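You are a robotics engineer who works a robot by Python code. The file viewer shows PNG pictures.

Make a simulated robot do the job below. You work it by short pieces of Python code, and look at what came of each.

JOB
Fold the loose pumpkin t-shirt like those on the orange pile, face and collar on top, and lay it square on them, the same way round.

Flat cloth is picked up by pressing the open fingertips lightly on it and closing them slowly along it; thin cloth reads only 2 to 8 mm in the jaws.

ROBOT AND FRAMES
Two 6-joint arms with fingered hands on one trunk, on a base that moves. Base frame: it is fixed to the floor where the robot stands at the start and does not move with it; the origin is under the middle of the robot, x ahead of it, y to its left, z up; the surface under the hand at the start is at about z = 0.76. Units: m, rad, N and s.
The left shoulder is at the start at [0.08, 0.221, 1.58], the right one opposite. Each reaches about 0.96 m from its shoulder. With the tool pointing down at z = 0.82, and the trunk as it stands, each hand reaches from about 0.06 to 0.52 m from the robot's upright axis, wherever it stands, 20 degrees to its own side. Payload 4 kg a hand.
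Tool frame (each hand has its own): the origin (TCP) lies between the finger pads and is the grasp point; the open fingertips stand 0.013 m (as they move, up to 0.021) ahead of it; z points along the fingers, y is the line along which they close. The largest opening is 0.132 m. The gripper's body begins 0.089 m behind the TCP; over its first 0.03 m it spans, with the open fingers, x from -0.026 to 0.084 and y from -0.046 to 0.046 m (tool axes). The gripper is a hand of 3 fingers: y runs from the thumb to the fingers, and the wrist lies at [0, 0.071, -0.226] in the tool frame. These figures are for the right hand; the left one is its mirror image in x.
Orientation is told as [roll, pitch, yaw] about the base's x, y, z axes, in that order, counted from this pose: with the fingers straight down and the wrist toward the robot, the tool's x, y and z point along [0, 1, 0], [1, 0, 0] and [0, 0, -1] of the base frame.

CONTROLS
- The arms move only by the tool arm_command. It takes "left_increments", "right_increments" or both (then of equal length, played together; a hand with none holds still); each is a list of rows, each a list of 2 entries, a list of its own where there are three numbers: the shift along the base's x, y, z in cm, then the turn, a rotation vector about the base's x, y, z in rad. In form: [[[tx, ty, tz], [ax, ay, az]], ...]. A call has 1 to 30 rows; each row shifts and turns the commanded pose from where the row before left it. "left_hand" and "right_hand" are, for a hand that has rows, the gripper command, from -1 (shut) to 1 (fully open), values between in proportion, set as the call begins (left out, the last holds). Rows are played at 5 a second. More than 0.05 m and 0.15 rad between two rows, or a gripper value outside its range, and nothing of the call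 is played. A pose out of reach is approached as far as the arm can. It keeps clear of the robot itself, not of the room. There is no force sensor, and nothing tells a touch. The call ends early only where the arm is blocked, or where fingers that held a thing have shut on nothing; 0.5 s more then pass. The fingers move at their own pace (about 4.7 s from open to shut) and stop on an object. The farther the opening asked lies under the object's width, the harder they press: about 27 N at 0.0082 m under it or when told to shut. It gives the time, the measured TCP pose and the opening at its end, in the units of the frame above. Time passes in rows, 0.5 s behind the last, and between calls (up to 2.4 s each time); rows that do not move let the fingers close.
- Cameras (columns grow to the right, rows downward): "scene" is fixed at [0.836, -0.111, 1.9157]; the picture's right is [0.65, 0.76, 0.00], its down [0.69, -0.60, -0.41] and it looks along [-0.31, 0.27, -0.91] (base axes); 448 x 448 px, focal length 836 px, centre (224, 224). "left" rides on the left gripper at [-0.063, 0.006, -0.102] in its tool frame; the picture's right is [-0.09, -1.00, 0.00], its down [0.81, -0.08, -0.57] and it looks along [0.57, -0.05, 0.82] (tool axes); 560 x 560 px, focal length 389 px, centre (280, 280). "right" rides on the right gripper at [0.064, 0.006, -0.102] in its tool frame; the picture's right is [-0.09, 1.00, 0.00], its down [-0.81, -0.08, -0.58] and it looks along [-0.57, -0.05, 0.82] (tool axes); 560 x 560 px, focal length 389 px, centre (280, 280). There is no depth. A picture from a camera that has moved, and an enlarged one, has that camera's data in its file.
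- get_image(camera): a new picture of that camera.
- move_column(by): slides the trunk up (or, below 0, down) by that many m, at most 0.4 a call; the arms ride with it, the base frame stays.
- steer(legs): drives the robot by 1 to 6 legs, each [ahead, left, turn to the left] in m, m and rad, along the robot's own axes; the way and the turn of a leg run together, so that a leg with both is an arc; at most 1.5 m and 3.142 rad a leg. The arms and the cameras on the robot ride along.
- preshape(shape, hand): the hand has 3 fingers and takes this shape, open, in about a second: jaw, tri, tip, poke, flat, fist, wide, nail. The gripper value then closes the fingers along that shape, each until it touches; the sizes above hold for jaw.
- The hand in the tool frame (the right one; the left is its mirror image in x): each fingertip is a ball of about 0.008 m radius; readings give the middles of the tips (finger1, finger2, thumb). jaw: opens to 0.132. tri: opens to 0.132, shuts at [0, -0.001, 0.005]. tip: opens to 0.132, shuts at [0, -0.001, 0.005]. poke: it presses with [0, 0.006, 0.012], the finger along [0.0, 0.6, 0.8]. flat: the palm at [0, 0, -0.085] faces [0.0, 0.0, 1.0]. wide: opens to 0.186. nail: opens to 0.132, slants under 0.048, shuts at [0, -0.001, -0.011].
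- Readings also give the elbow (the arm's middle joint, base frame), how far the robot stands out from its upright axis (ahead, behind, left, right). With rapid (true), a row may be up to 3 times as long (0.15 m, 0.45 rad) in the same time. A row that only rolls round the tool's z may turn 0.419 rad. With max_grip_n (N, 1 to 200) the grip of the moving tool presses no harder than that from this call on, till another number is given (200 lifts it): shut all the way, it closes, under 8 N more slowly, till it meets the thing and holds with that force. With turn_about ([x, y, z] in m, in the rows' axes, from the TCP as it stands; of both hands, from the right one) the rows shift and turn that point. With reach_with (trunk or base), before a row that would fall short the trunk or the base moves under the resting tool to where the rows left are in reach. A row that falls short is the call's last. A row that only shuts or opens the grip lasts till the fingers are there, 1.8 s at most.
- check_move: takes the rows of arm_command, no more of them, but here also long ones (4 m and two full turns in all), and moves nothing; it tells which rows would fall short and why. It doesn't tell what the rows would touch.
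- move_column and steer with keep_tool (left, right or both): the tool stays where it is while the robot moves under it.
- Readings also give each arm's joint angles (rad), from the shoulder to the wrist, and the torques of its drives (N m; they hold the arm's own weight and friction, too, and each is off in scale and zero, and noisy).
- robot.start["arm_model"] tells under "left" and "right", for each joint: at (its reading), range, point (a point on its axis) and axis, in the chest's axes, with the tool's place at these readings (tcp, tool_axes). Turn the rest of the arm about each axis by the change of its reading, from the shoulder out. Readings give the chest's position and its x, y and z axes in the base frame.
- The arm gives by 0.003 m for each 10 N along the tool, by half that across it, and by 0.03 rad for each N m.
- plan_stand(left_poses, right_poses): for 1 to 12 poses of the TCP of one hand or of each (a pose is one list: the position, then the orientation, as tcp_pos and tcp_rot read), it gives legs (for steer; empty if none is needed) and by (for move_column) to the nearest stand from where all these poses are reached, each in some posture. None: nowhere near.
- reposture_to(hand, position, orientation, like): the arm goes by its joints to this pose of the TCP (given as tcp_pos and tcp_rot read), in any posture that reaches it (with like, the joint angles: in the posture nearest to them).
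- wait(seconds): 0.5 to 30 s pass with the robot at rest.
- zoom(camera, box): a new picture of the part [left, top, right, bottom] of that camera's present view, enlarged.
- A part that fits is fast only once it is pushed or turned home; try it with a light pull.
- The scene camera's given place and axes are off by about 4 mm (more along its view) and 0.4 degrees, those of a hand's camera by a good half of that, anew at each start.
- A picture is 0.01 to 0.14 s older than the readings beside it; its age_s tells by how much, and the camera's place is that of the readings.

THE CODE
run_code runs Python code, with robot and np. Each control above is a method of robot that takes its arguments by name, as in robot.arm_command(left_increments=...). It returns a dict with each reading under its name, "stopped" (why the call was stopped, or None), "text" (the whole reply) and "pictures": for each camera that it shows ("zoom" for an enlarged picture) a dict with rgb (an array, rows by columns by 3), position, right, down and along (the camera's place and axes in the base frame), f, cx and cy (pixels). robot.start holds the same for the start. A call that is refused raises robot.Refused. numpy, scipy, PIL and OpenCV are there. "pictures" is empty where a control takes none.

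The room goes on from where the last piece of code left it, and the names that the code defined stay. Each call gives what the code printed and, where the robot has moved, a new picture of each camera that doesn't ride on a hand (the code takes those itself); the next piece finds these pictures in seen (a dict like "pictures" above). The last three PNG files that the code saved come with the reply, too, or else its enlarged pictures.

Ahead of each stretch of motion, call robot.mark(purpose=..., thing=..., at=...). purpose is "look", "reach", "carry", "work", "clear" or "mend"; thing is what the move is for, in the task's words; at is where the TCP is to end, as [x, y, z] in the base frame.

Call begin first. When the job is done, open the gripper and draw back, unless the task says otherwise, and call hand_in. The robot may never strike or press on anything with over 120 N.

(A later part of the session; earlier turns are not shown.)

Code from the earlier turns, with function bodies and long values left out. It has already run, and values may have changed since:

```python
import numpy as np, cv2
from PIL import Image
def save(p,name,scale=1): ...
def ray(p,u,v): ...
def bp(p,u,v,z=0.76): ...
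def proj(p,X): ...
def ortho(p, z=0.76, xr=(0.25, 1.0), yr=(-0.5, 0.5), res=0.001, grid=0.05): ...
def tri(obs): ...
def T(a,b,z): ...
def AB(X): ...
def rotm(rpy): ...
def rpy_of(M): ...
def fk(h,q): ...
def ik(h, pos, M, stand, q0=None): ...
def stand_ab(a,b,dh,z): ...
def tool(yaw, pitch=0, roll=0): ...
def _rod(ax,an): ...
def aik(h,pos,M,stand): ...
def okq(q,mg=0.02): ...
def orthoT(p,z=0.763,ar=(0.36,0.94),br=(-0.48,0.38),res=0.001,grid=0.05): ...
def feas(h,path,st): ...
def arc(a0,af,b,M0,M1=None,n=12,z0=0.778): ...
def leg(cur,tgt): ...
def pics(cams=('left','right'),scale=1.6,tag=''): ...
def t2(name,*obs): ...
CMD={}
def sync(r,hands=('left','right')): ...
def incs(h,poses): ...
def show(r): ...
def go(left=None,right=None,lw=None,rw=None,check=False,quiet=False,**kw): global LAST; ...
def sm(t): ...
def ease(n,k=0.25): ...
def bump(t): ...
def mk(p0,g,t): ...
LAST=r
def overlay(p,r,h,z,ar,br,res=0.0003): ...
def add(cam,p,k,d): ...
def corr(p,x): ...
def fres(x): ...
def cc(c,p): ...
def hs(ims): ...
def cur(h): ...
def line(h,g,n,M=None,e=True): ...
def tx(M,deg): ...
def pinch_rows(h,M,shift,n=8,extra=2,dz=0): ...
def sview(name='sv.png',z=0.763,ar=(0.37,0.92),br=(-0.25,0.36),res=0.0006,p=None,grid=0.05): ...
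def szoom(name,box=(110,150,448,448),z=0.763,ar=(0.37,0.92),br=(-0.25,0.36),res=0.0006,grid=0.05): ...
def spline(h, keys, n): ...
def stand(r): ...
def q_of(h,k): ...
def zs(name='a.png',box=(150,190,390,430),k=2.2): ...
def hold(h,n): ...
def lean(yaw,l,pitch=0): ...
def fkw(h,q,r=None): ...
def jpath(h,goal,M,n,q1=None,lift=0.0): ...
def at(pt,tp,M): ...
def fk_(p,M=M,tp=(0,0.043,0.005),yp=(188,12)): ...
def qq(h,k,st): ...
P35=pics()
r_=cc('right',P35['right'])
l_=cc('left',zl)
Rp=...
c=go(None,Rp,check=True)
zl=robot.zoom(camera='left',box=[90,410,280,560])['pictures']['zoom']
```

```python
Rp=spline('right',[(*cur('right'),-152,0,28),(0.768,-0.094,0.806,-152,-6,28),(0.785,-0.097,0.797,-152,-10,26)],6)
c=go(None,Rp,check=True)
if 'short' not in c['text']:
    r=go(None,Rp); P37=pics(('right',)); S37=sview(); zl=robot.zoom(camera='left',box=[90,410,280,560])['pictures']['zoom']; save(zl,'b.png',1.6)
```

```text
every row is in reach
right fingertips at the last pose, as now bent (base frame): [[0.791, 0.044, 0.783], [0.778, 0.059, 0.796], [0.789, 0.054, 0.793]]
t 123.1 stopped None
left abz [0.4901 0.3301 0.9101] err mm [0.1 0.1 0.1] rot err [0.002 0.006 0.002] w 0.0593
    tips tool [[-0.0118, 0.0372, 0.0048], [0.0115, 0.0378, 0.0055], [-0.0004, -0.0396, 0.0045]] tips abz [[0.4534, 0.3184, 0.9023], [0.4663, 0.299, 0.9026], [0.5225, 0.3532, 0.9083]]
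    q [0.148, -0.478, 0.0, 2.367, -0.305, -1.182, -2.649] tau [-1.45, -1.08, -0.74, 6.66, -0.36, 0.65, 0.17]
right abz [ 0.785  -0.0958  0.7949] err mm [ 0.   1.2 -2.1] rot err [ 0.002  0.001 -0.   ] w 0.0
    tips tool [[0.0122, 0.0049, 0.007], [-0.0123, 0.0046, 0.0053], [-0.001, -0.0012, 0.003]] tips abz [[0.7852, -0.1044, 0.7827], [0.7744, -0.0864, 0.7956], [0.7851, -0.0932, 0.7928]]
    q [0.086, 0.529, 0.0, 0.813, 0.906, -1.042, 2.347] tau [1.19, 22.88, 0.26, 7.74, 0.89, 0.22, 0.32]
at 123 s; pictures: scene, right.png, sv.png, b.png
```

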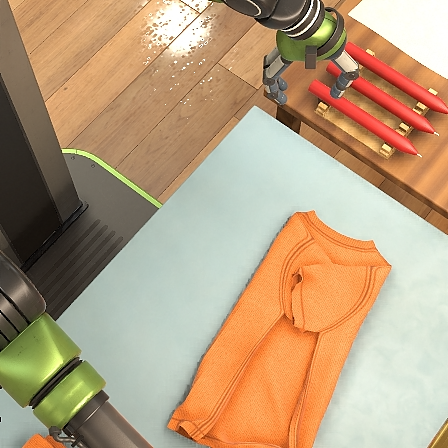

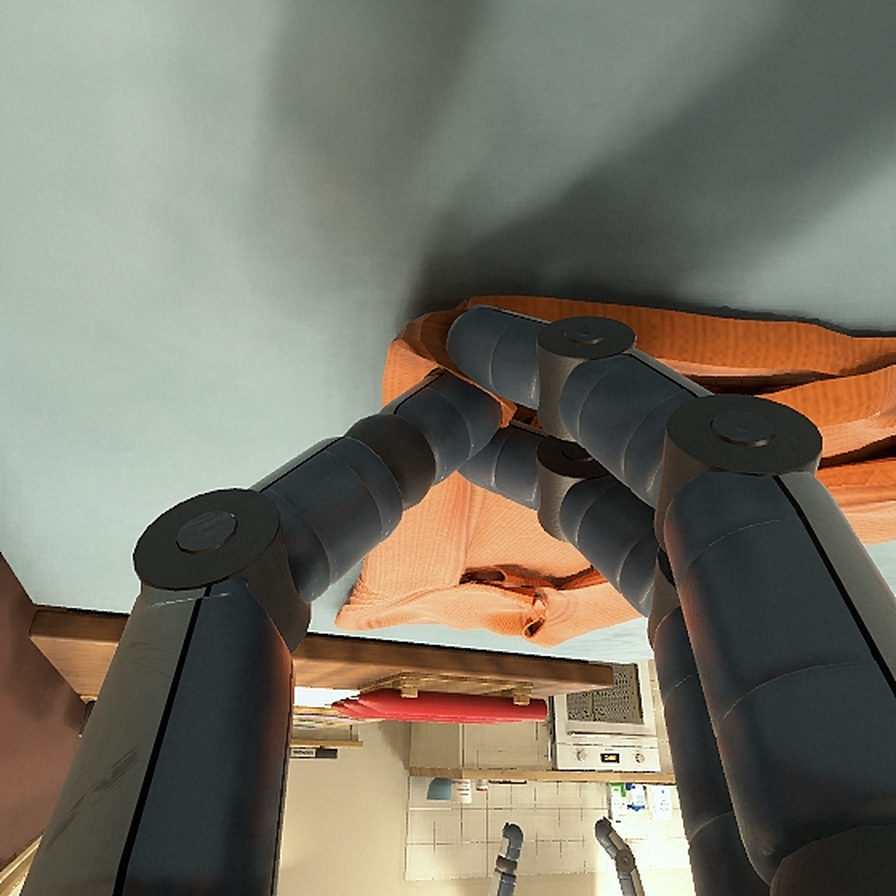

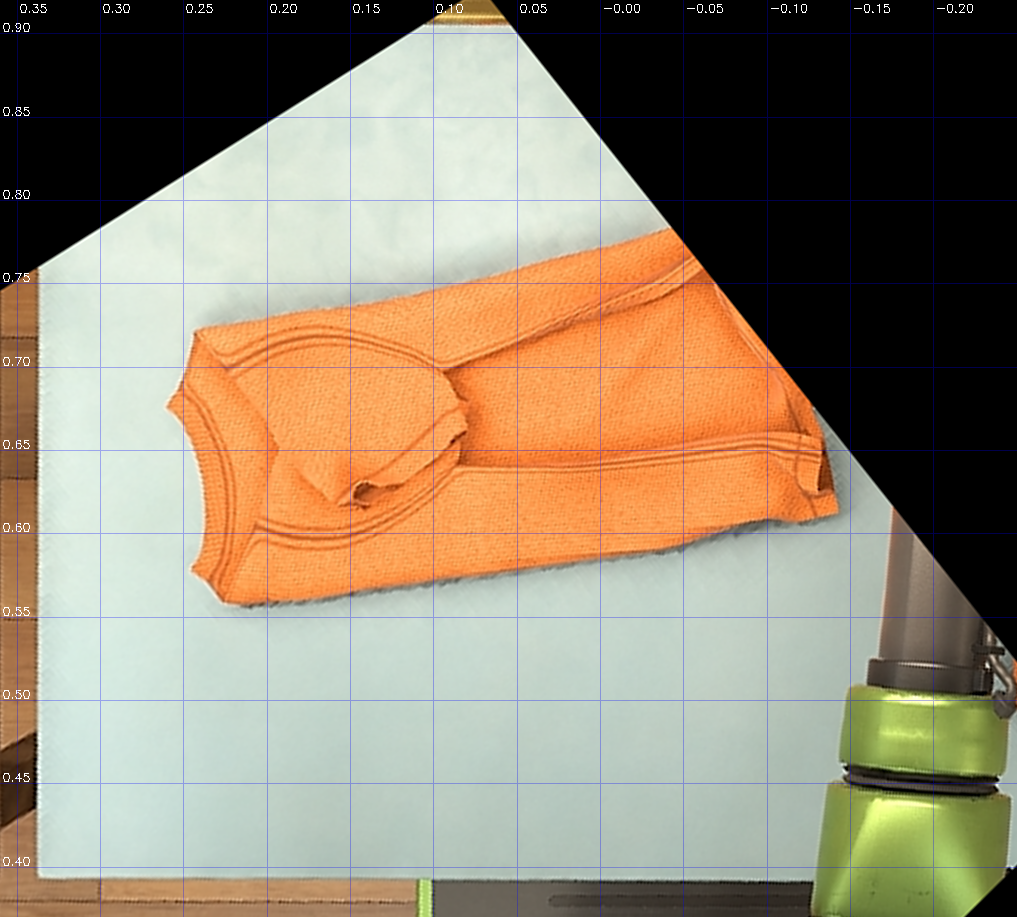

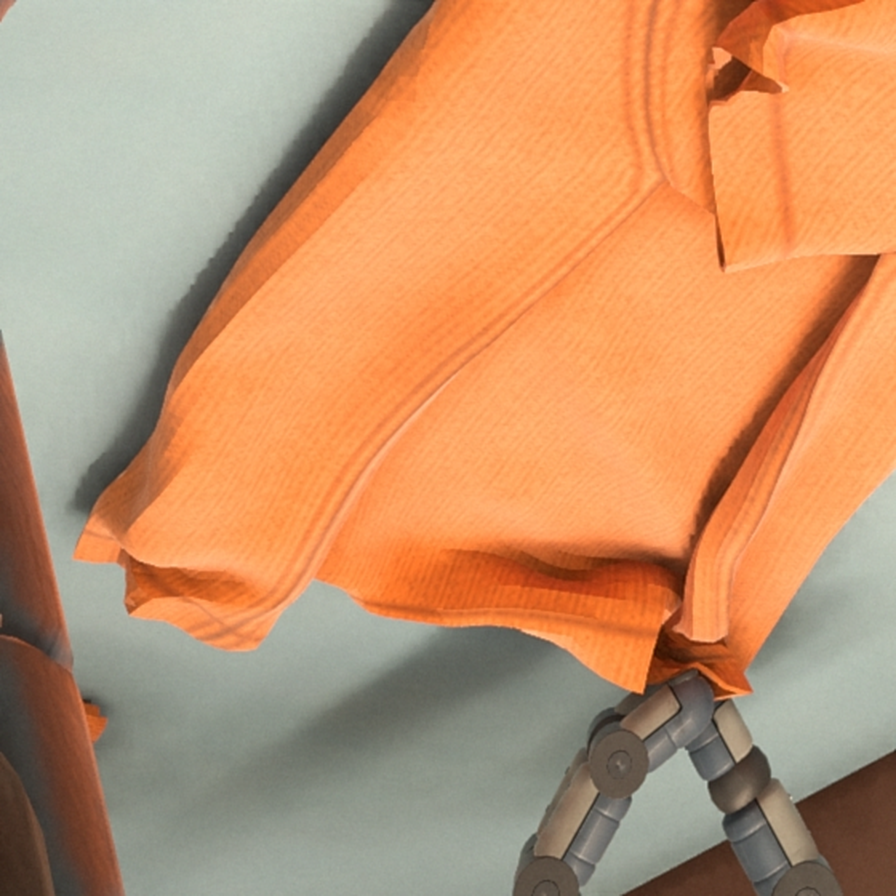

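```python
ST=stand(LAST)
for y0 in (178,188,198):
    print('left',y0,[q_of('left',(0.667+(0.605-0.667)*t,0.065*(1-t),0.78,y0+82*t,0,0)) for t in (0,0.5,1)])
for y0 in (-145,-150):
    print('right',y0,[q_of('right',(0.667+(0.605-0.667)*t,0.065*(1-t),0.78,y0+82*t,0,0)) for t in (0,0.5,1)])
print('B')
for k in [(0.79,0.065,0.775,188,0,-10),(0.62,0.065,0.92,188,12,-10),(0.47,0.065,0.80,188,25,-10),(0.47,0.065,0.80,195,25,-15)]: print(q_of('left',k))
for y,ro in ((-165,8),(-170,12),(-175,15)):
    print([q_of('right',k) for k in [(0.79,-0.065,0.775,y,0,ro),(0.62,-0.065,0.92,y,12,ro),(0.47,-0.065,0.80,y,25,ro)]])
```

```text
left 178 [array([-0.47,  0.11,  0.  ,  1.45, -0.34, -0.95, -2.6 ]), array([-0.64,  0.2 ,  0.  ,  1.35, -0.68, -1.39, -1.75]), array([-0.72,  0.33,  0.  ,  1.16, -0.61, -1.85, -1.09])]
left 188 [array([-0.49,  0.13,  0.  ,  1.43, -0.46, -1.02, -2.38]), array([-0.64,  0.23,  0.  ,  1.3 , -0.7 , -1.5 , -1.6 ]), array([-0.7 ,  0.37,  0.  ,  1.11, -0.55, -1.92, -0.94])]
left 198 [array([-0.51,  0.16,  0.  ,  1.4 , -0.56, -1.11, -2.18]), array([-0.64,  0.27,  0.  ,  1.25, -0.69, -1.6 , -1.46]), array([-0.69,  0.4 ,  0.  ,  1.06, -0.47, -1.99, -0.78])]
right -145 [array([-0.49,  0.17,  0.  ,  1.39,  0.1 , -0.87,  2.98]), array([-0.35,  0.12,  0.  ,  1.44,  0.61, -1.2 ,  2.05]), array([-0.28,  0.15,  0.  ,  1.41,  0.69, -1.69,  1.42])]
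right -150 [array([-0.5 ,  0.17,  0.  ,  1.39,  0.02, -0.86,  3.11]), array([-0.36,  0.11,  0.  ,  1.46,  0.57, -1.15,  2.14]), array([-0.28,  0.13,  0.  ,  1.43,  0.7 , -1.64,  1.49])]
B
[-0.32  0.44  0.    0.97 -0.23 -0.75 -2.51]
[-0.53 -0.1   0.    2.05 -0.43 -1.15 -2.37]
[-1.08 -0.48  0.    1.9  -1.14 -1.08 -1.39]
[-1.05 -0.49  0.    1.91 -1.11 -1.09 -1.24]
[array([-0.14,  0.38,  0.  ,  1.07,  0.28, -0.74,  2.93]), array([-0.24, -0.2 ,  0.  ,  2.13,  0.07, -1.  , -3.12]), array([-0.67, -0.67,  0.  ,  1.99, -1.1 , -0.43, -1.87])]
[array([-0.12,  0.37,  0.  ,  1.07,  0.3 , -0.72,  3.01]), array([-0.22, -0.21,  0.  ,  2.13,  0.08, -0.98, -3.02]), array([-0.64, -0.68,  0.  ,  1.98, -1.16, -0.42, -1.7 ])]
[array([-0.11,  0.37,  0.  ,  1.07,  0.28, -0.72,  3.11]), array([-0.2 , -0.22,  0.  ,  2.13,  0.06, -0.97, -2.92]), array([-0.62, -0.68,  0.  ,  1.98, -1.18, -0.44, -1.57])]
at 123 s; pictures: none, as the robot has not moved
```

```python
for bc in (-0.08,-0.10,-0.12):
    print('bc',bc)
    print('  L',[q_of('left',k) for k in [(0.80,bc+0.062,0.775,188,0,-10),(0.62,bc+0.062,0.92,188,12,-10),(0.47,bc+0.062,0.80,188,22,-10)]])
    for y,ro in ((-165,8),(-170,10)):
        print('  R',y,[q_of('right',k) for k in [(0.80,bc-0.062,0.775,y,0,ro),(0.62,bc-0.062,0.92,y,12,ro),(0.47,bc-0.062,0.80,y,22,ro),(0.61,bc-0.062,0.78,y,0,ro)]])
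print([q_of('right',(0.667+(0.612-0.667)*t,0.065-0.165*t,0.78,-143+82*t,0,0)) for t in (0,0.5,1)])
```

```text
bc -0.08
  L [array([-0.45,  0.62,  0.  ,  0.67, -0.39, -0.68, -2.26]), array([-0.72,  0.02,  0.  ,  1.91, -0.56, -1.23, -2.2 ]), array([-1.19, -0.28,  0.  ,  1.79, -1.06, -1.21, -1.45])]
  R -165 [array([ 0.02,  0.39,  0.  ,  1.04,  0.41, -0.78,  2.72]), array([ 0.02, -0.22,  0.  ,  2.15,  0.31, -1.04,  2.88]), array([ 0.03, -0.72,  0.  ,  2.03,  0.86, -0.34,  2.22]), array([ 0.03, -0.15,  0.  ,  1.73,  0.37, -0.92,  2.78])]
  R -170 [array([ 0.02,  0.39,  0.  ,  1.04,  0.38, -0.76,  2.83]), array([ 0.02, -0.23,  0.  ,  2.15,  0.28, -1.03,  2.98]), array([ 0.03, -0.72,  0.  ,  2.03,  0.81, -0.31,  2.37]), array([ 0.03, -0.16,  0.  ,  1.73,  0.34, -0.91,  2.88])]
bc -0.1
  L [array([-0.48,  0.68,  0.  ,  0.57, -0.44, -0.65, -2.19]), array([-0.76,  0.06,  0.  ,  1.87, -0.59, -1.24, -2.16]), array([-1.21, -0.23,  0.  ,  1.75, -1.06, -1.24, -1.44])]
  R -165 [array([ 0.06,  0.4 ,  0.  ,  1.03,  0.44, -0.8 ,  2.67]), array([ 0.09, -0.22,  0.  ,  2.15,  0.37, -1.07,  2.81]), array([ 0.21, -0.71,  0.  ,  2.03,  1.04, -0.49,  1.97]), array([ 0.09, -0.15,  0.  ,  1.73,  0.41, -0.95,  2.71])]
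  R -170 [array([ 0.06,  0.39,  0.  ,  1.04,  0.41, -0.78,  2.77]), array([ 0.09, -0.22,  0.  ,  2.15,  0.34, -1.05,  2.91]), array([ 0.22, -0.71,  0.  ,  2.02,  1.03, -0.46,  2.08]), array([ 0.09, -0.15,  0.  ,  1.73,  0.39, -0.93,  2.81])]
bc -0.12
  L [array([-0.51,  0.76,  0.  ,  0.42, -0.51, -0.59, -2.09]), array([-0.79,  0.09,  0.  ,  1.83, -0.61, -1.25, -2.13]), array([-1.23, -0.18,  0.  ,  1.7 , -1.06, -1.26, -1.44])]
  R -165 [array([ 0.09,  0.4 ,  0.  ,  1.02,  0.47, -0.81,  2.62]), array([ 0.16, -0.21,  0.  ,  2.14,  0.43, -1.09,  2.74]), array([ 0.39, -0.7 ,  0.  ,  2.02,  1.11, -0.65,  1.84]), array([ 0.15, -0.14,  0.  ,  1.72,  0.45, -0.97,  2.64])]
  R -170 [array([ 0.1 ,  0.4 ,  0.  ,  1.03,  0.44, -0.79,  2.72]), array([ 0.16, -0.22,  0.  ,  2.14,  0.4 , -1.07,  2.84]), array([ 0.39, -0.7 ,  0.  ,  2.02,  1.11, -0.61,  1.93]), array([ 0.15, -0.15,  0.  ,  1.72,  0.43, -0.95,  2.74])]
[array([-0.48,  0.17,  0.  ,  1.39,  0.14, -0.87,  2.93]), array([-0.23,  0.1 ,  0.  ,  1.47,  0.65, -1.3 ,  1.92]), array([-0.05,  0.13,  0.  ,  1.44,  0.65, -1.86,  1.21])]
at 123 s; pictures: none, as the robot has not moved
```

```python
import inspect
print({k:(AB(v[0]) if v is not None else None) for k,v in CMD.items()})
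print(LAST['text'])
```

```text
{'left': array([0.49, 0.33, 0.91]), 'right': array([ 0.785, -0.097,  0.797])}
t: 123.1
left_tcp_pos: [0.4199, 0.4157, 0.9101]
left_tcp_rot: [0.045, 0.068, -2.34]
left_gripper_width: 0.0593
left_shape: jaw
left_fingertips: [[-0.0118, 0.0372, 0.0048], [0.0115, 0.0378, 0.0055], [-0.0004, -0.0396, 0.0045]]
left_joint angles: [0.148, -0.478, 0.0, 2.367, -0.305, -1.182, -2.649]
left_joint torques: [-1.45, -1.08, -0.74, 6.66, -0.36, 0.65, 0.17]
left_elbow: [0.033, 0.25, 1.06]
right_tcp_pos: [0.7891, 0.0523, 0.7949]
right_tcp_rot: [-0.482, 0.068, -2.442]
right_gripper_width: 0.0
right_shape: jaw
right_fingertips: [[0.0122, 0.0049, 0.007], [-0.0123, 0.0046, 0.0053], [-0.001, -0.0012, 0.003]]
right_joint angles: [0.086, 0.529, 0.0, 0.813, 0.906, -1.042, 2.347]
right_joint torques: [1.19, 22.88, 0.26, 7.74, 0.89, 0.22, 0.32]
right_elbow: [0.468, -0.115, 1.106]
right joints allow a turn about the tool's z of: [0.349, -0.524]
trunk travel left (down, up): [-0.662, 0.178]
robot x, y, heading: [0.1297, 0.0633, 0.187]
stands out: [0.72, 0.29, 0.37, 0.33]
chest position: [0.1296, 0.0641, 1.4102]
chest axes: [[0.9823, 0.1871, -0.0018], [-0.1871, 0.9823, 0.0], [0.0017, 0.0003, 1.0]]
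at 123 s; pictures: none, as the robot has not moved
```

```python
p=sview('sv.png')
P=pics(('left',))
zs('a.png')
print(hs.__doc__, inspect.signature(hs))
```

```text
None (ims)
at 123 s; pictures: sv.png, left.png, a.png
```

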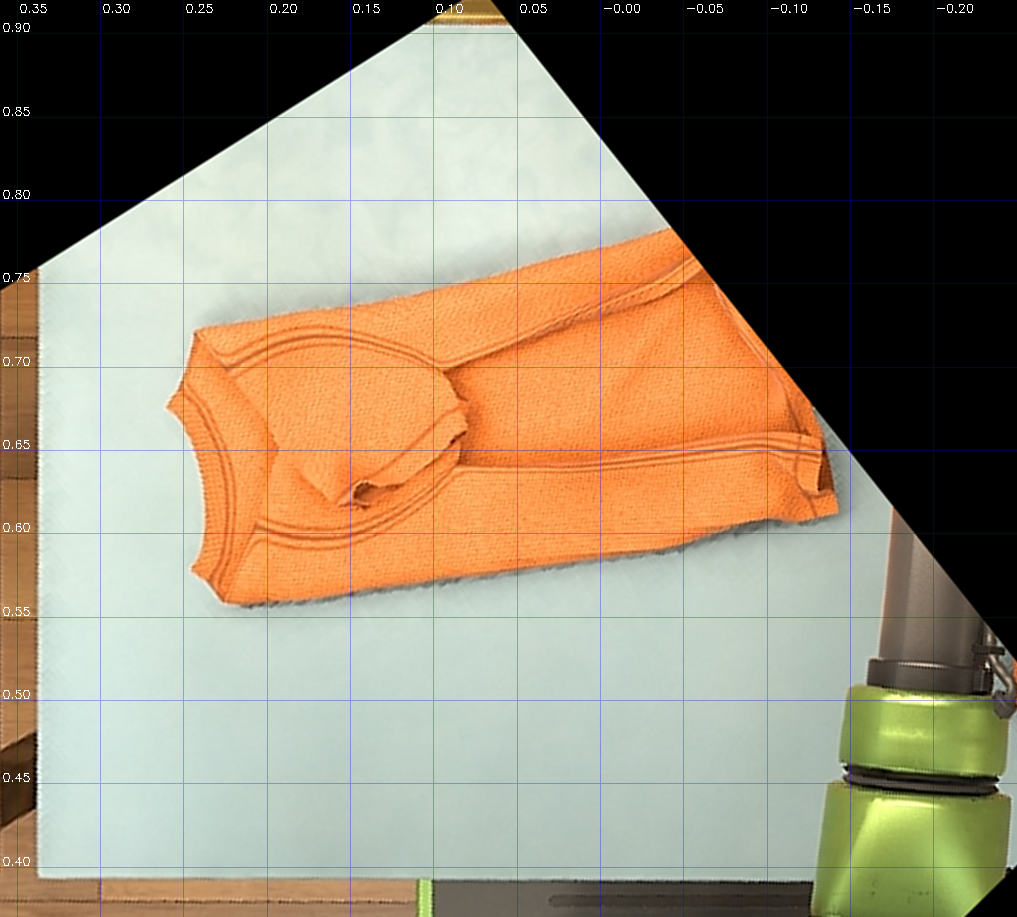

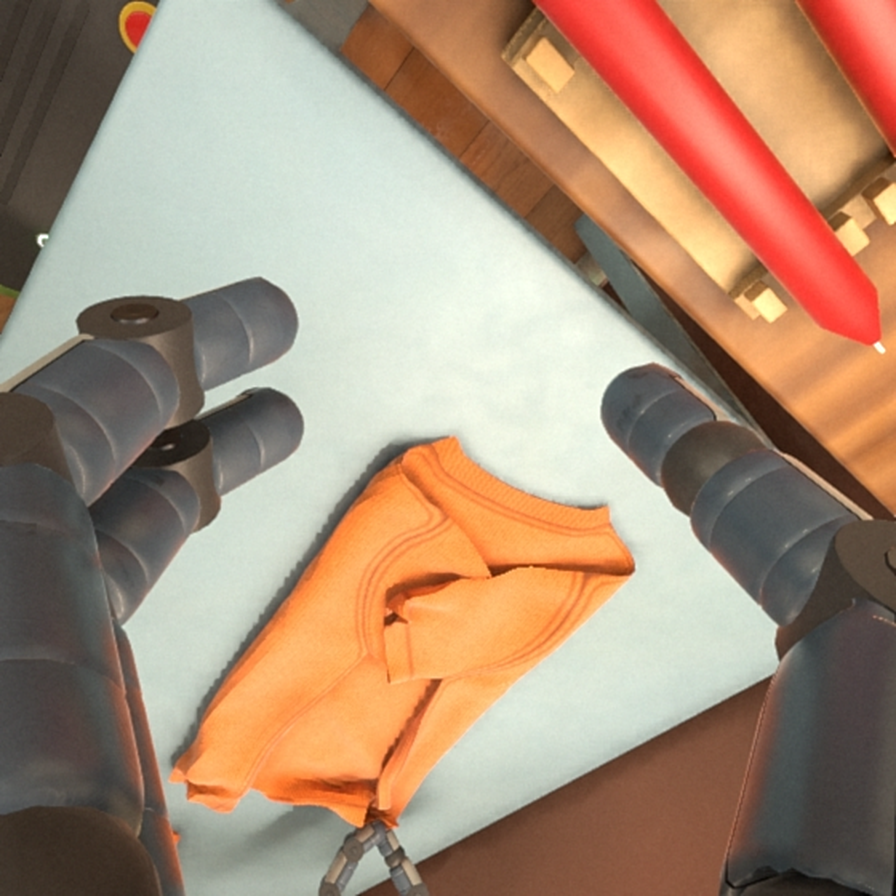

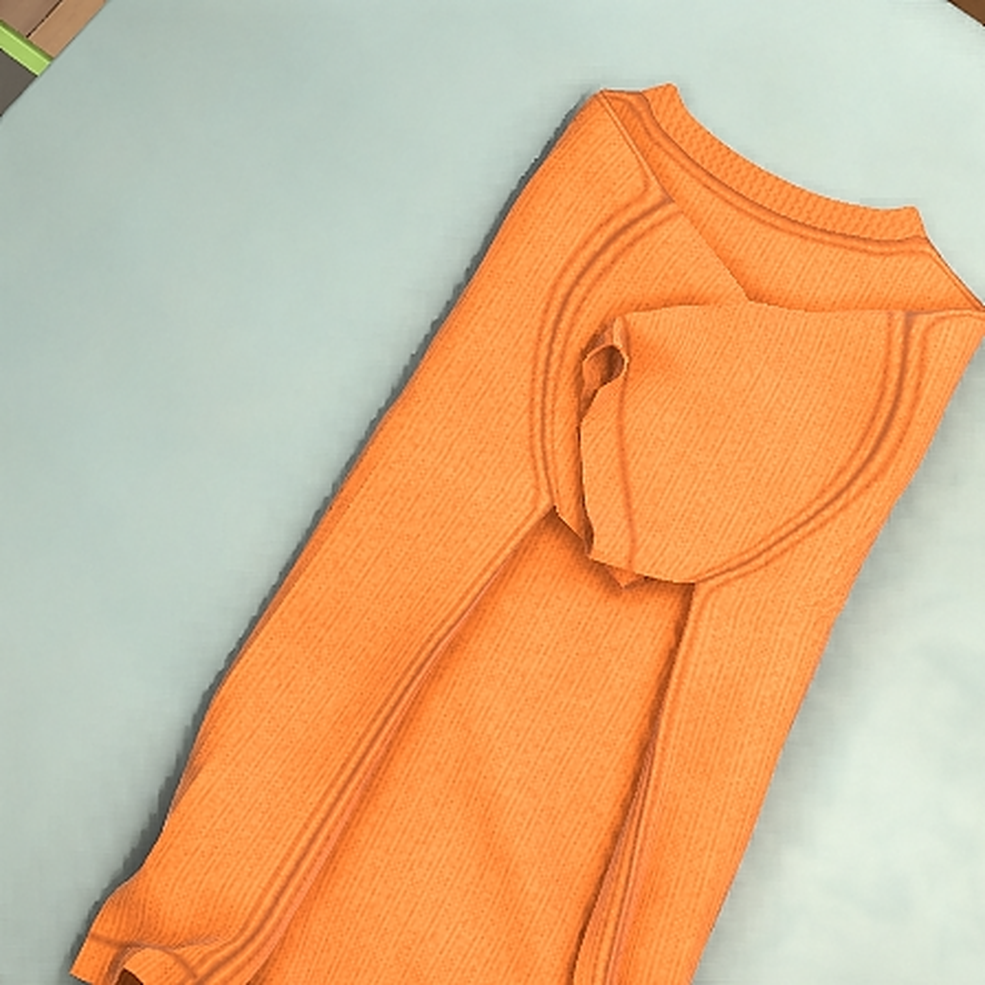

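```python
P=pics(('right',))
z=robot.zoom(camera='left',box=[90,400,330,560])['pictures']['zoom']; save(z,'lz.png',1.8)
print(z['rgb'].shape)
```

```text
(560, 560, 3)
at 123 s; pictures: right.png, lz.png
```

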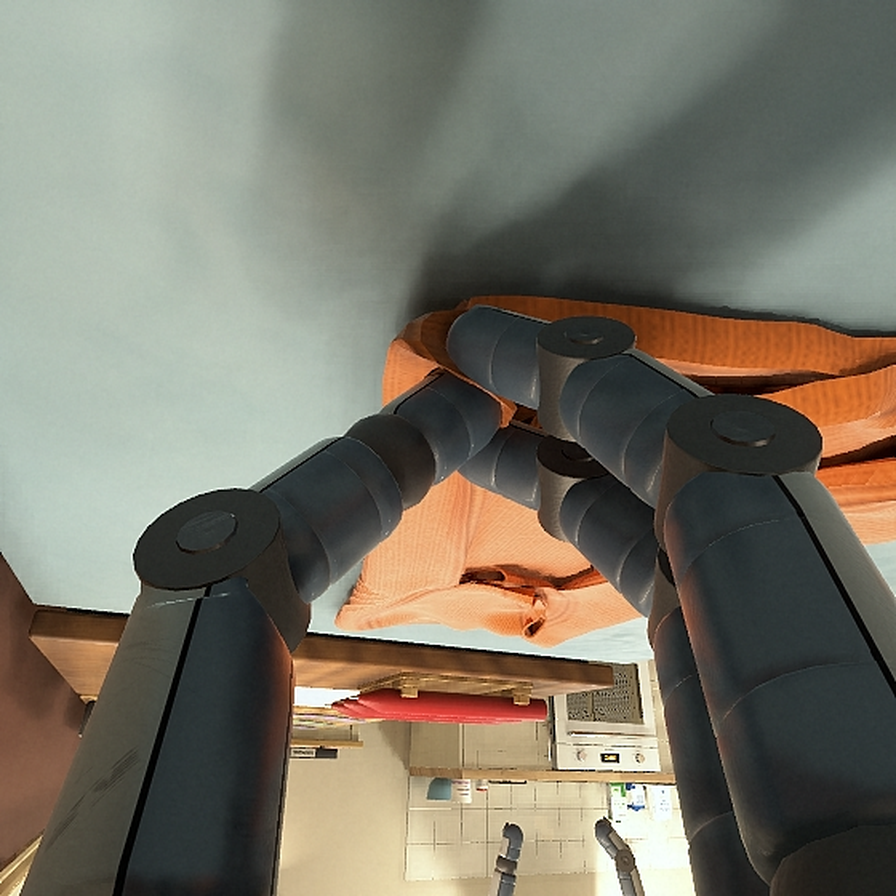

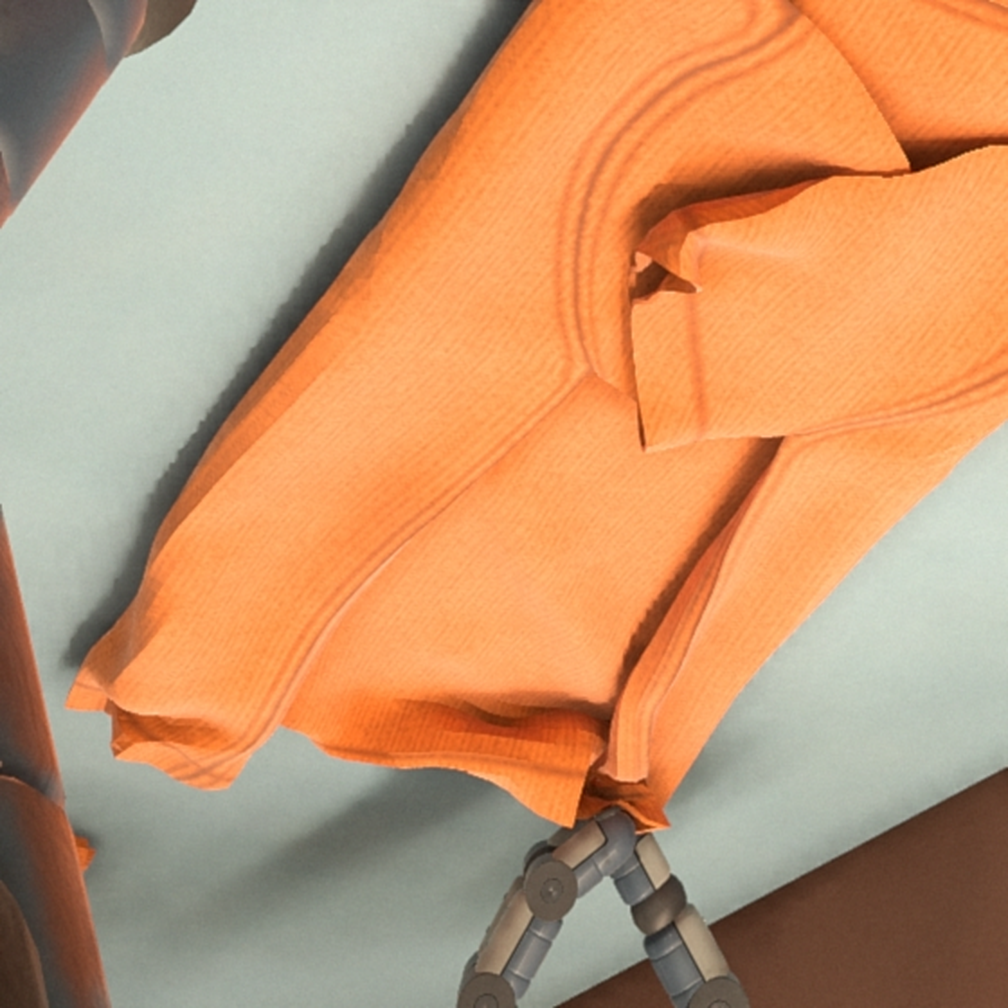

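```python
robot.mark(purpose='clear',thing='pumpkin t-shirt hem corner',at=T(0.76,-0.11,0.85).tolist())
M=tool(-152,-6,18)
r=go(right=line('right',(0.776,-0.098,0.789),4,M),quiet=True)
r=go(right=hold('right',7),rw=0.02)
P=pics(('right',))
z=robot.zoom(camera='left',box=[90,400,330,560])['pictures']['zoom']; save(z,'lz.png',1.6)
```

```text
t 126.6 stopped None
left abz [0.4903 0.3301 0.91  ] err mm [0.3 0.1 0. ] rot err [0.001 0.007 0.001] w 0.0593
    tips tool [[-0.0118, 0.0372, 0.0048], [0.0115, 0.0378, 0.0055], [-0.0004, -0.0396, 0.0045]] tips abz [[0.4536, 0.3185, 0.9022], [0.4665, 0.299, 0.9025], [0.5227, 0.3532, 0.9081]]
    q [0.148, -0.478, 0.0, 2.367, -0.305, -1.182, -2.649] tau [-1.64, -0.78, -1.04, 6.61, -0.32, 0.54, 0.22]
right abz [ 0.7761 -0.0971  0.7869] err mm [ 0.1  0.9 -2.1] rot err [0.001 0.002 0.001] w 0.0205
    tips tool [[0.0115, 0.0185, 0.0051], [-0.0121, 0.0182, 0.0048], [0.0001, -0.0192, 0.0045]] tips abz [[0.7647, -0.1138, 0.7773], [0.754, -0.0943, 0.7852], [0.7925, -0.0866, 0.7837]]
    q [0.037, 0.417, 0.0, 1.014, 0.738, -0.981, 2.44] tau [0.49, 21.38, -0.14, 8.04, 0.67, 0.32, 0.18]
at 127 s; pictures: scene, right.png, lz.png
```

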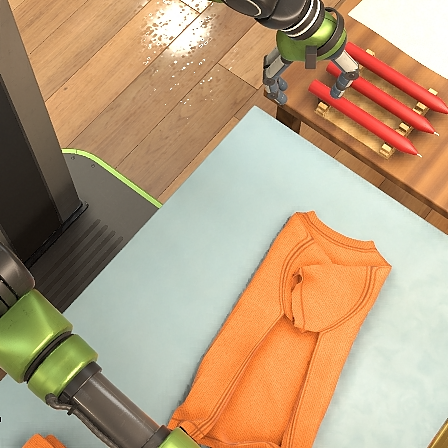

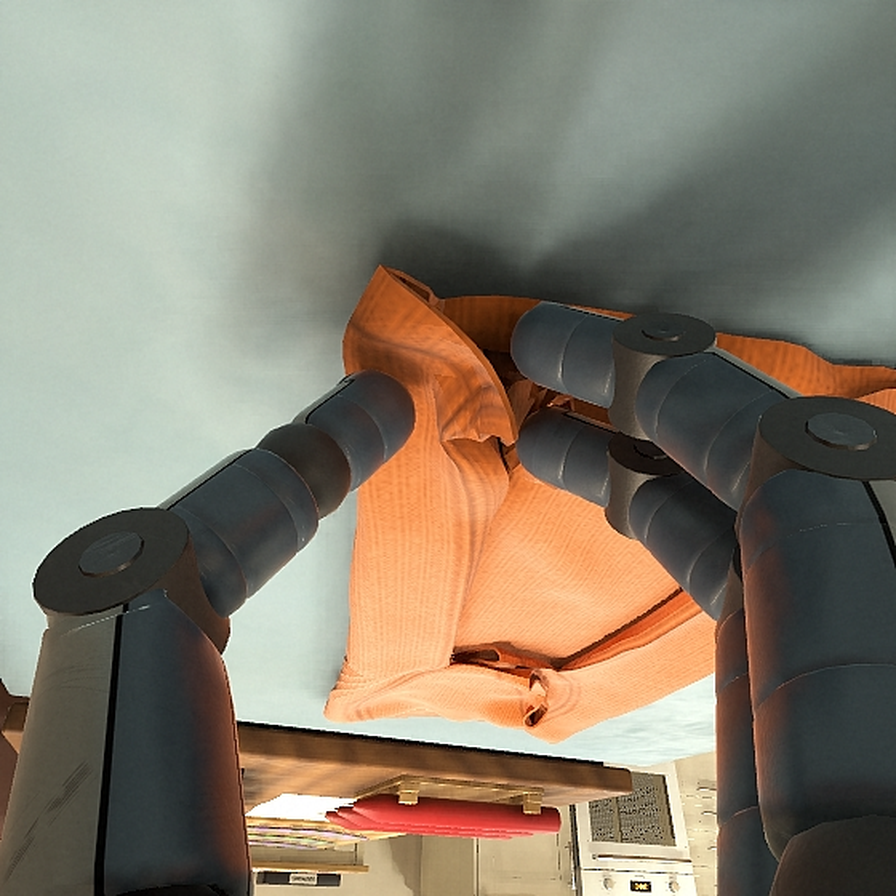

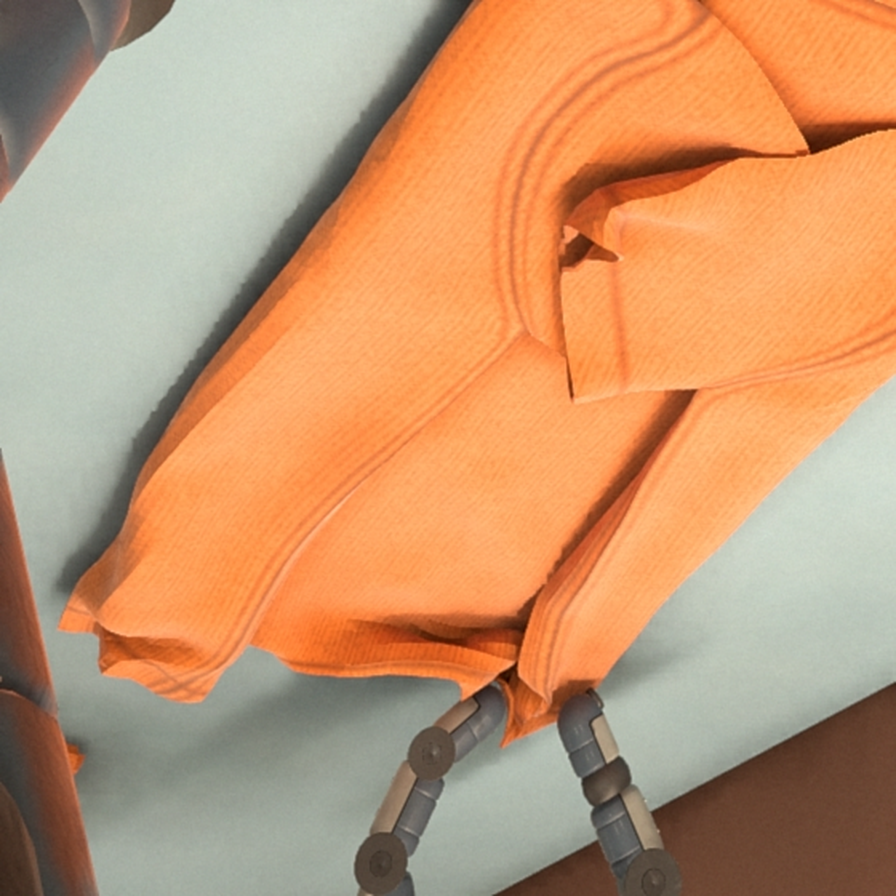

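```python
rows=spline('right',[(0.776,-0.098,0.789,-152,-6,18),(0.779,-0.116,0.803,-152,-6,18),(0.775,-0.125,0.84,-152,-5,14),(0.75,-0.10,0.875,-150,-3,8)],8)
r=go(right=rows)
P=pics(('right',))
z=robot.zoom(camera='left',box=[90,400,330,560])['pictures']['zoom']; save(z,'lz.png',1.6)
Image.fromarray(orthoT(cc('right',P['right']),0.765,(0.52,0.86),(-0.22,0.30),0.0006,0.05)).save('o.png')
```

```text
t 128.7 stopped None
left abz [0.4903 0.3302 0.9099] err mm [ 0.3  0.2 -0.1] rot err [0.001 0.007 0.001] w 0.0593
    tips tool [[-0.0118, 0.0372, 0.0048], [0.0115, 0.0378, 0.0055], [-0.0004, -0.0396, 0.0045]] tips abz [[0.4536, 0.3186, 0.9021], [0.4665, 0.2991, 0.9024], [0.5228, 0.3533, 0.908]]
    q [0.148, -0.476, 0.0, 2.367, -0.305, -1.182, -2.649] tau [-1.53, -0.21, -0.5, 5.92, -0.42, 0.63, 0.26]
right abz [ 0.7502 -0.0994  0.8732] err mm [ 0.2  0.6 -1.8] rot err [ 0.003  0.    -0.002] w 0.0205
    tips tool [[0.0115, 0.0185, 0.0051], [-0.0121, 0.0182, 0.0048], [0.0001, -0.0192, 0.0045]] tips abz [[0.7397, -0.1177, 0.866], [0.7282, -0.0974, 0.8698], [0.7667, -0.0892, 0.8692]]
    q [-0.03, 0.281, 0.0, 1.503, 0.459, -1.199, 2.663] tau [0.83, 18.12, 0.58, 9.02, 0.39, 0.42, 0.39]
at 129 s; pictures: scene, right.png, lz.png, o.png
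```

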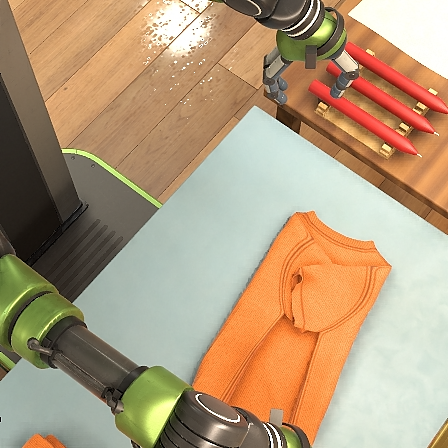

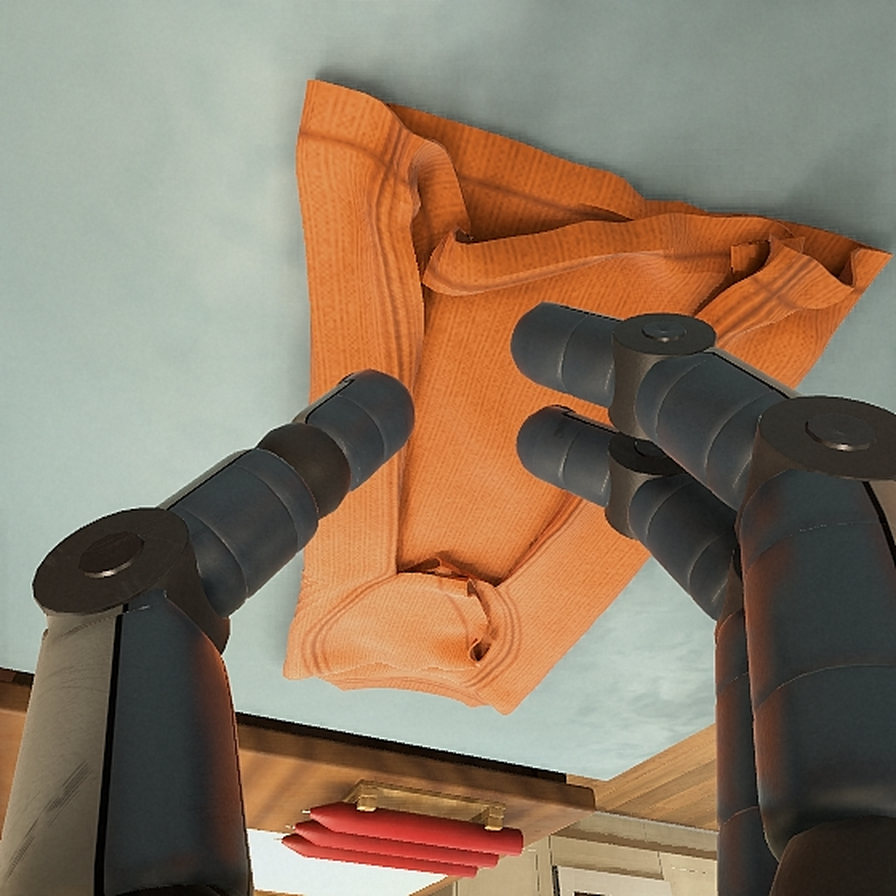

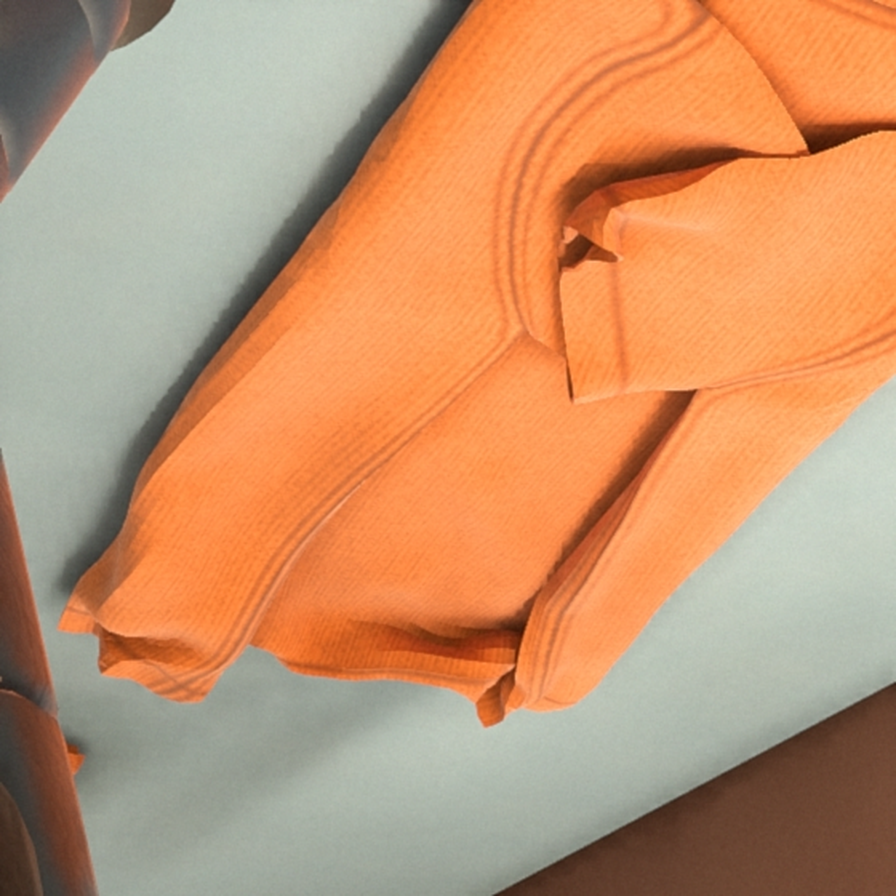

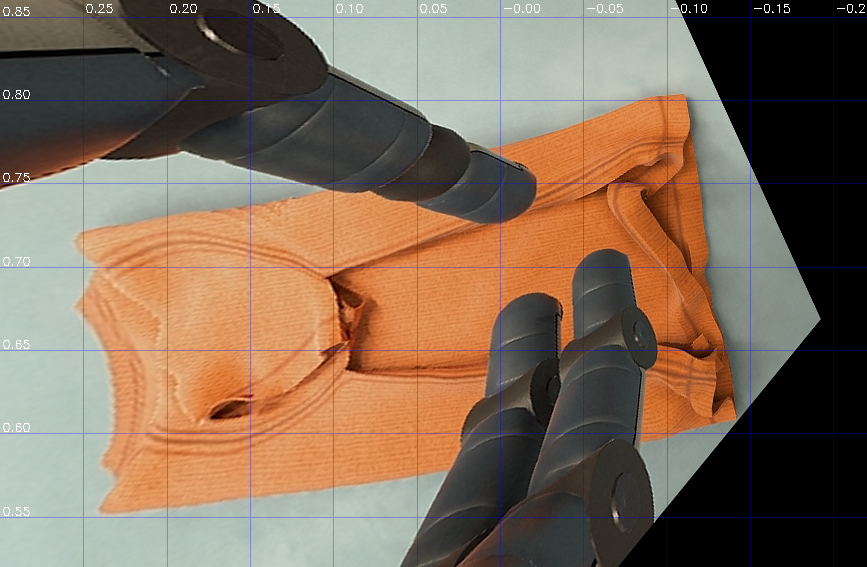

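```python
z1=robot.zoom(camera='right',box=[170,20,390,240])['pictures']['zoom']; save(z1,'rz1.png',1.6)
z2=robot.zoom(camera='right',box=[350,70,560,280])['pictures']['zoom']; save(z2,'rz2.png',1.6)
z3=robot.zoom(camera='left',box=[180,440,280,540])['pictures']['zoom']; save(z3,'lz.png',1.6)
```

```text
at 129 s; pictures: rz1.png, rz2.png, lz.png
```

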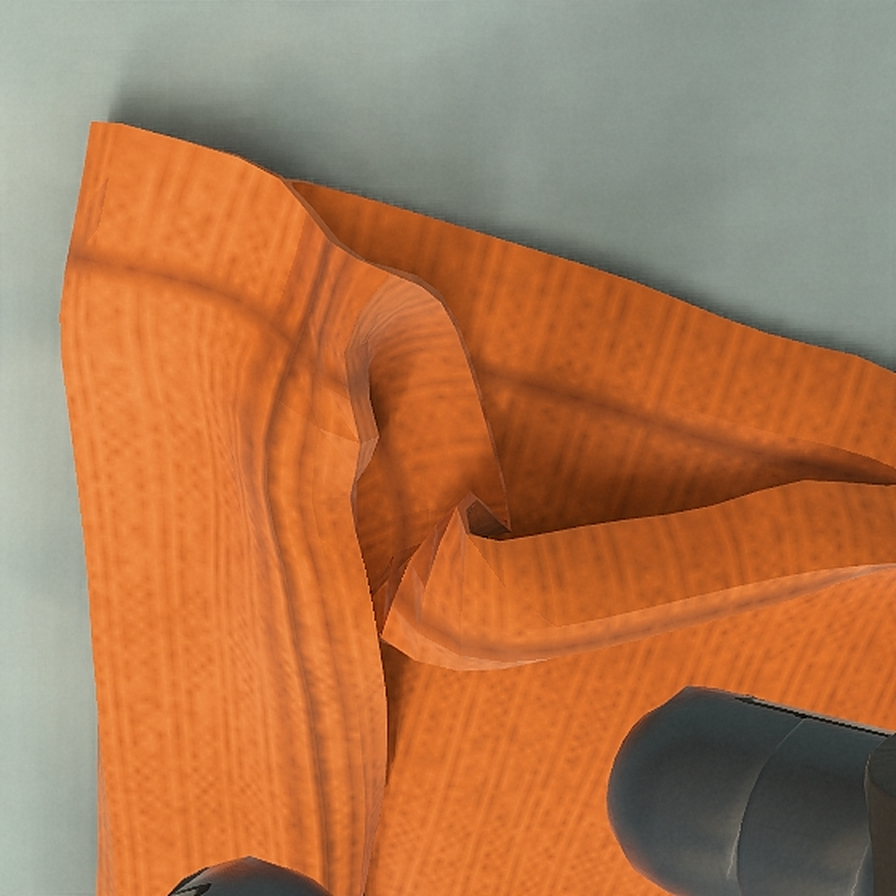

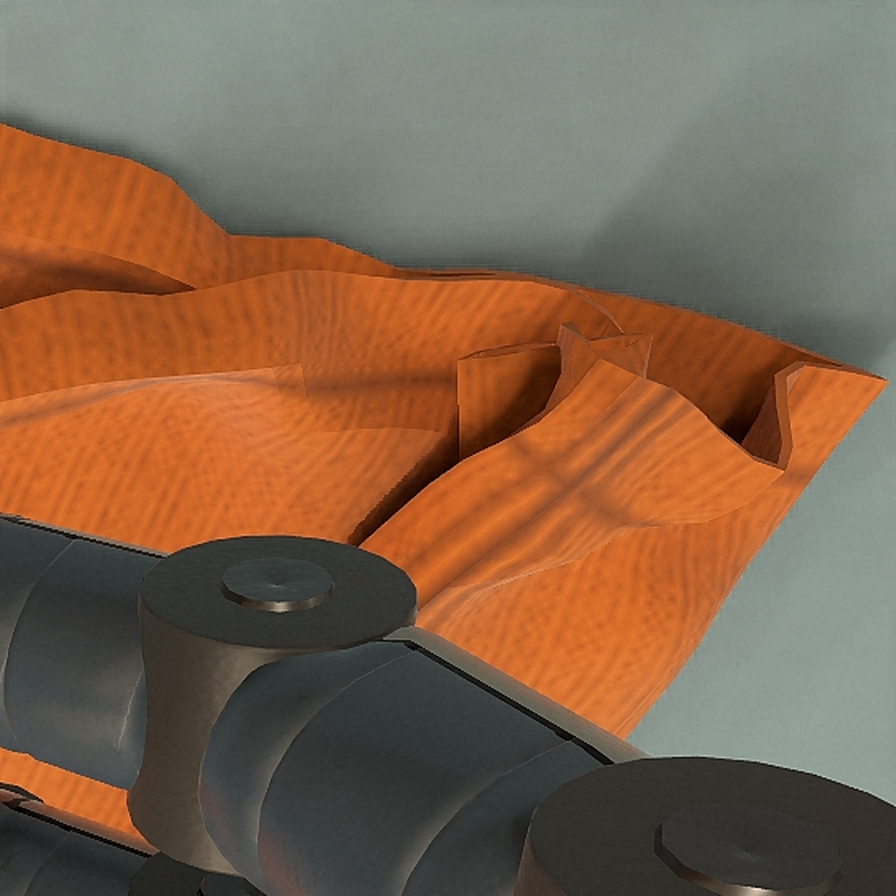

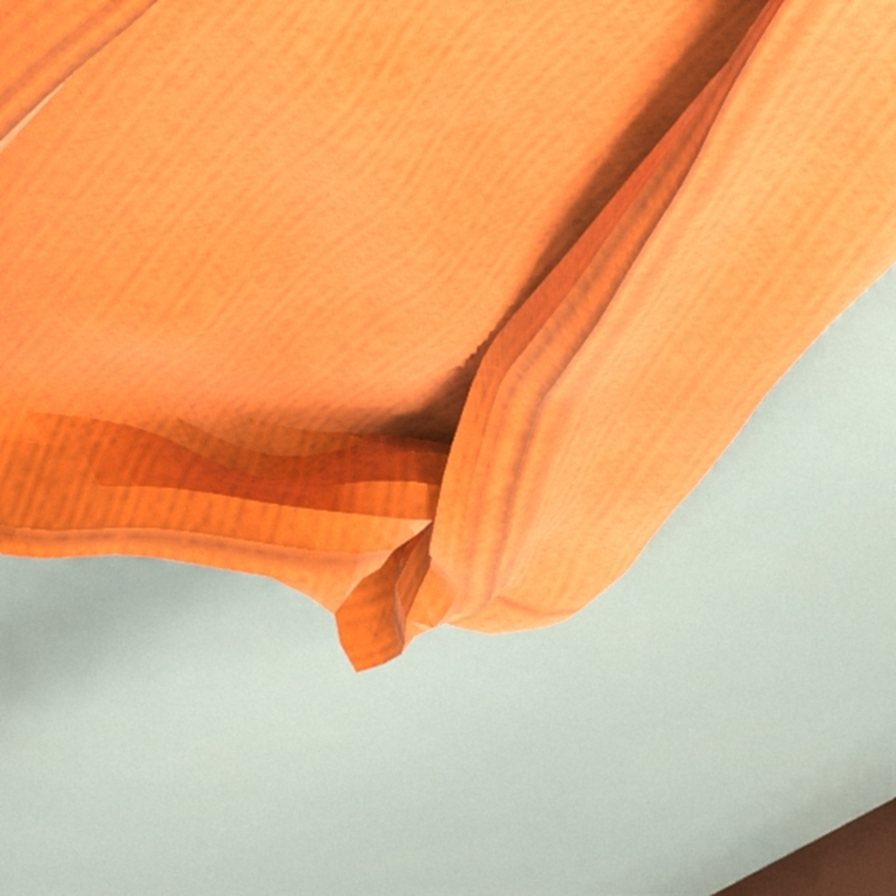

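```python
R=cc('right',z1); L=cc('left',z3)
for nm,(u,v),(u2,v2) in [('peak',(470,495),(355,670)),('kink',(383,637),(432,520)),('kink2',(383,637),(335,612)),('flapbend',(375,440),(432,555)),('flapbend2',(375,440),(440,625)),('corner',(92,122),(560,625)),('corner',(92,122),(500,633)),('p2',(435,295),(402,655))]:
    t2(nm,(R,u/1.6,v/1.6),(L,u2/1.6,v2/1.6))
```

```text
peak [ 0.7543 -0.0976  0.7905] [0.0028 0.0028]
kink [ 0.7524 -0.0723  0.779 ] [0.0004 0.0004]
kink2 [ 0.7494 -0.0813  0.7899] [0.0054 0.0054]
flapbend [ 0.7643 -0.0925  0.774 ] [0.0024 0.0024]
flapbend2 [ 0.7664 -0.0951  0.7824] [0.0037 0.0037]
corner [ 0.8042 -0.1109  0.7694] [0.0009 0.0009]
corner [ 0.8001 -0.1141  0.7715] [0.0037 0.0037]
p2 [ 0.7681 -0.111   0.781 ] [0.0058 0.0058]
at 129 s; pictures: none, as the robot has not moved
```

```python
robot.mark(purpose='work',thing='smooth the hem of the pumpkin t-shirt',at=T(0.733,-0.14,0.785).tolist())
rows=spline('right',[(0.75,-0.10,0.875,-150,-3,8),(0.728,-0.062,0.835,-153,-1,3),(0.717,-0.045,0.795,-156,0,0),(0.718,-0.055,0.783,-157,0,0)],9)
rows+= [(T(0.718+0.015*t,-0.055-0.08*t,0.782),tool(-157)) for t in (np.arange(8)+1)/8]
rows+= [(T(0.734,-0.142,0.792),tool(-157)),(T(0.733,-0.14,0.815),tool(-156)),(T(0.728,-0.125,0.845),tool(-154)),(T(0.722,-0.105,0.865),tool(-152))]
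c=go(right=rows,check=True)
```

```text
every row is in reach
right fingertips at the last pose, as now bent (base frame): [[0.722, 0.012, 0.858], [0.707, 0.03, 0.858], [0.744, 0.044, 0.859]]
at 129 s; pictures: scene
```

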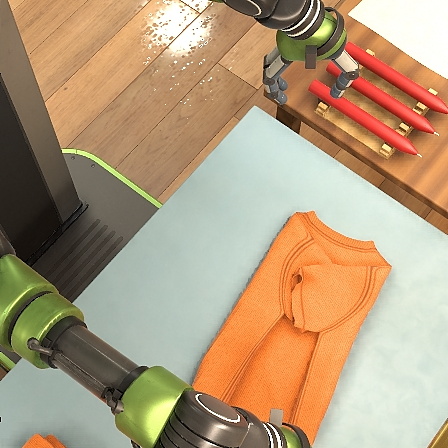

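```python
r=go(right=rows)
P=pics(('right',))
z=robot.zoom(camera='left',box=[90,400,330,560])['pictures']['zoom']; save(z,'lz.png',1.6)
Image.fromarray(orthoT(cc('right',P['right']),0.765,(0.52,0.86),(-0.22,0.30),0.0006,0.05)).save('o.png')
```

```text
t 133.4 stopped None
left abz [0.4902 0.3305 0.9099] err mm [ 0.2  0.5 -0.1] rot err [0.001 0.007 0.001] w 0.0593
    tips tool [[-0.0118, 0.0372, 0.0048], [0.0115, 0.0378, 0.0055], [-0.0004, -0.0396, 0.0045]] tips abz [[0.4535, 0.3188, 0.9021], [0.4664, 0.2993, 0.9024], [0.5227, 0.3535, 0.908]]
    q [0.148, -0.476, 0.0, 2.365, -0.307, -1.182, -2.649] tau [-1.59, 0.24, -0.01, 7.43, -0.34, 0.69, 0.26]
right abz [ 0.722  -0.104   0.8628] err mm [-0.   1.  -2.2] rot err [-0.002 -0.001 -0.003] w 0.0205
    tips tool [[0.0115, 0.0185, 0.0051], [-0.0121, 0.0182, 0.0048], [0.0001, -0.0192, 0.0045]] tips abz [[0.711, -0.1228, 0.8577], [0.7002, -0.1018, 0.858], [0.739, -0.0951, 0.8583]]
    q [-0.101, 0.173, 0.0, 1.63, 0.265, -1.154, 2.73] tau [0.55, 15.8, 0.32, 9.35, 0.32, 0.46, 0.31]
at 133 s; pictures: scene, right.png, lz.png, o.png
```

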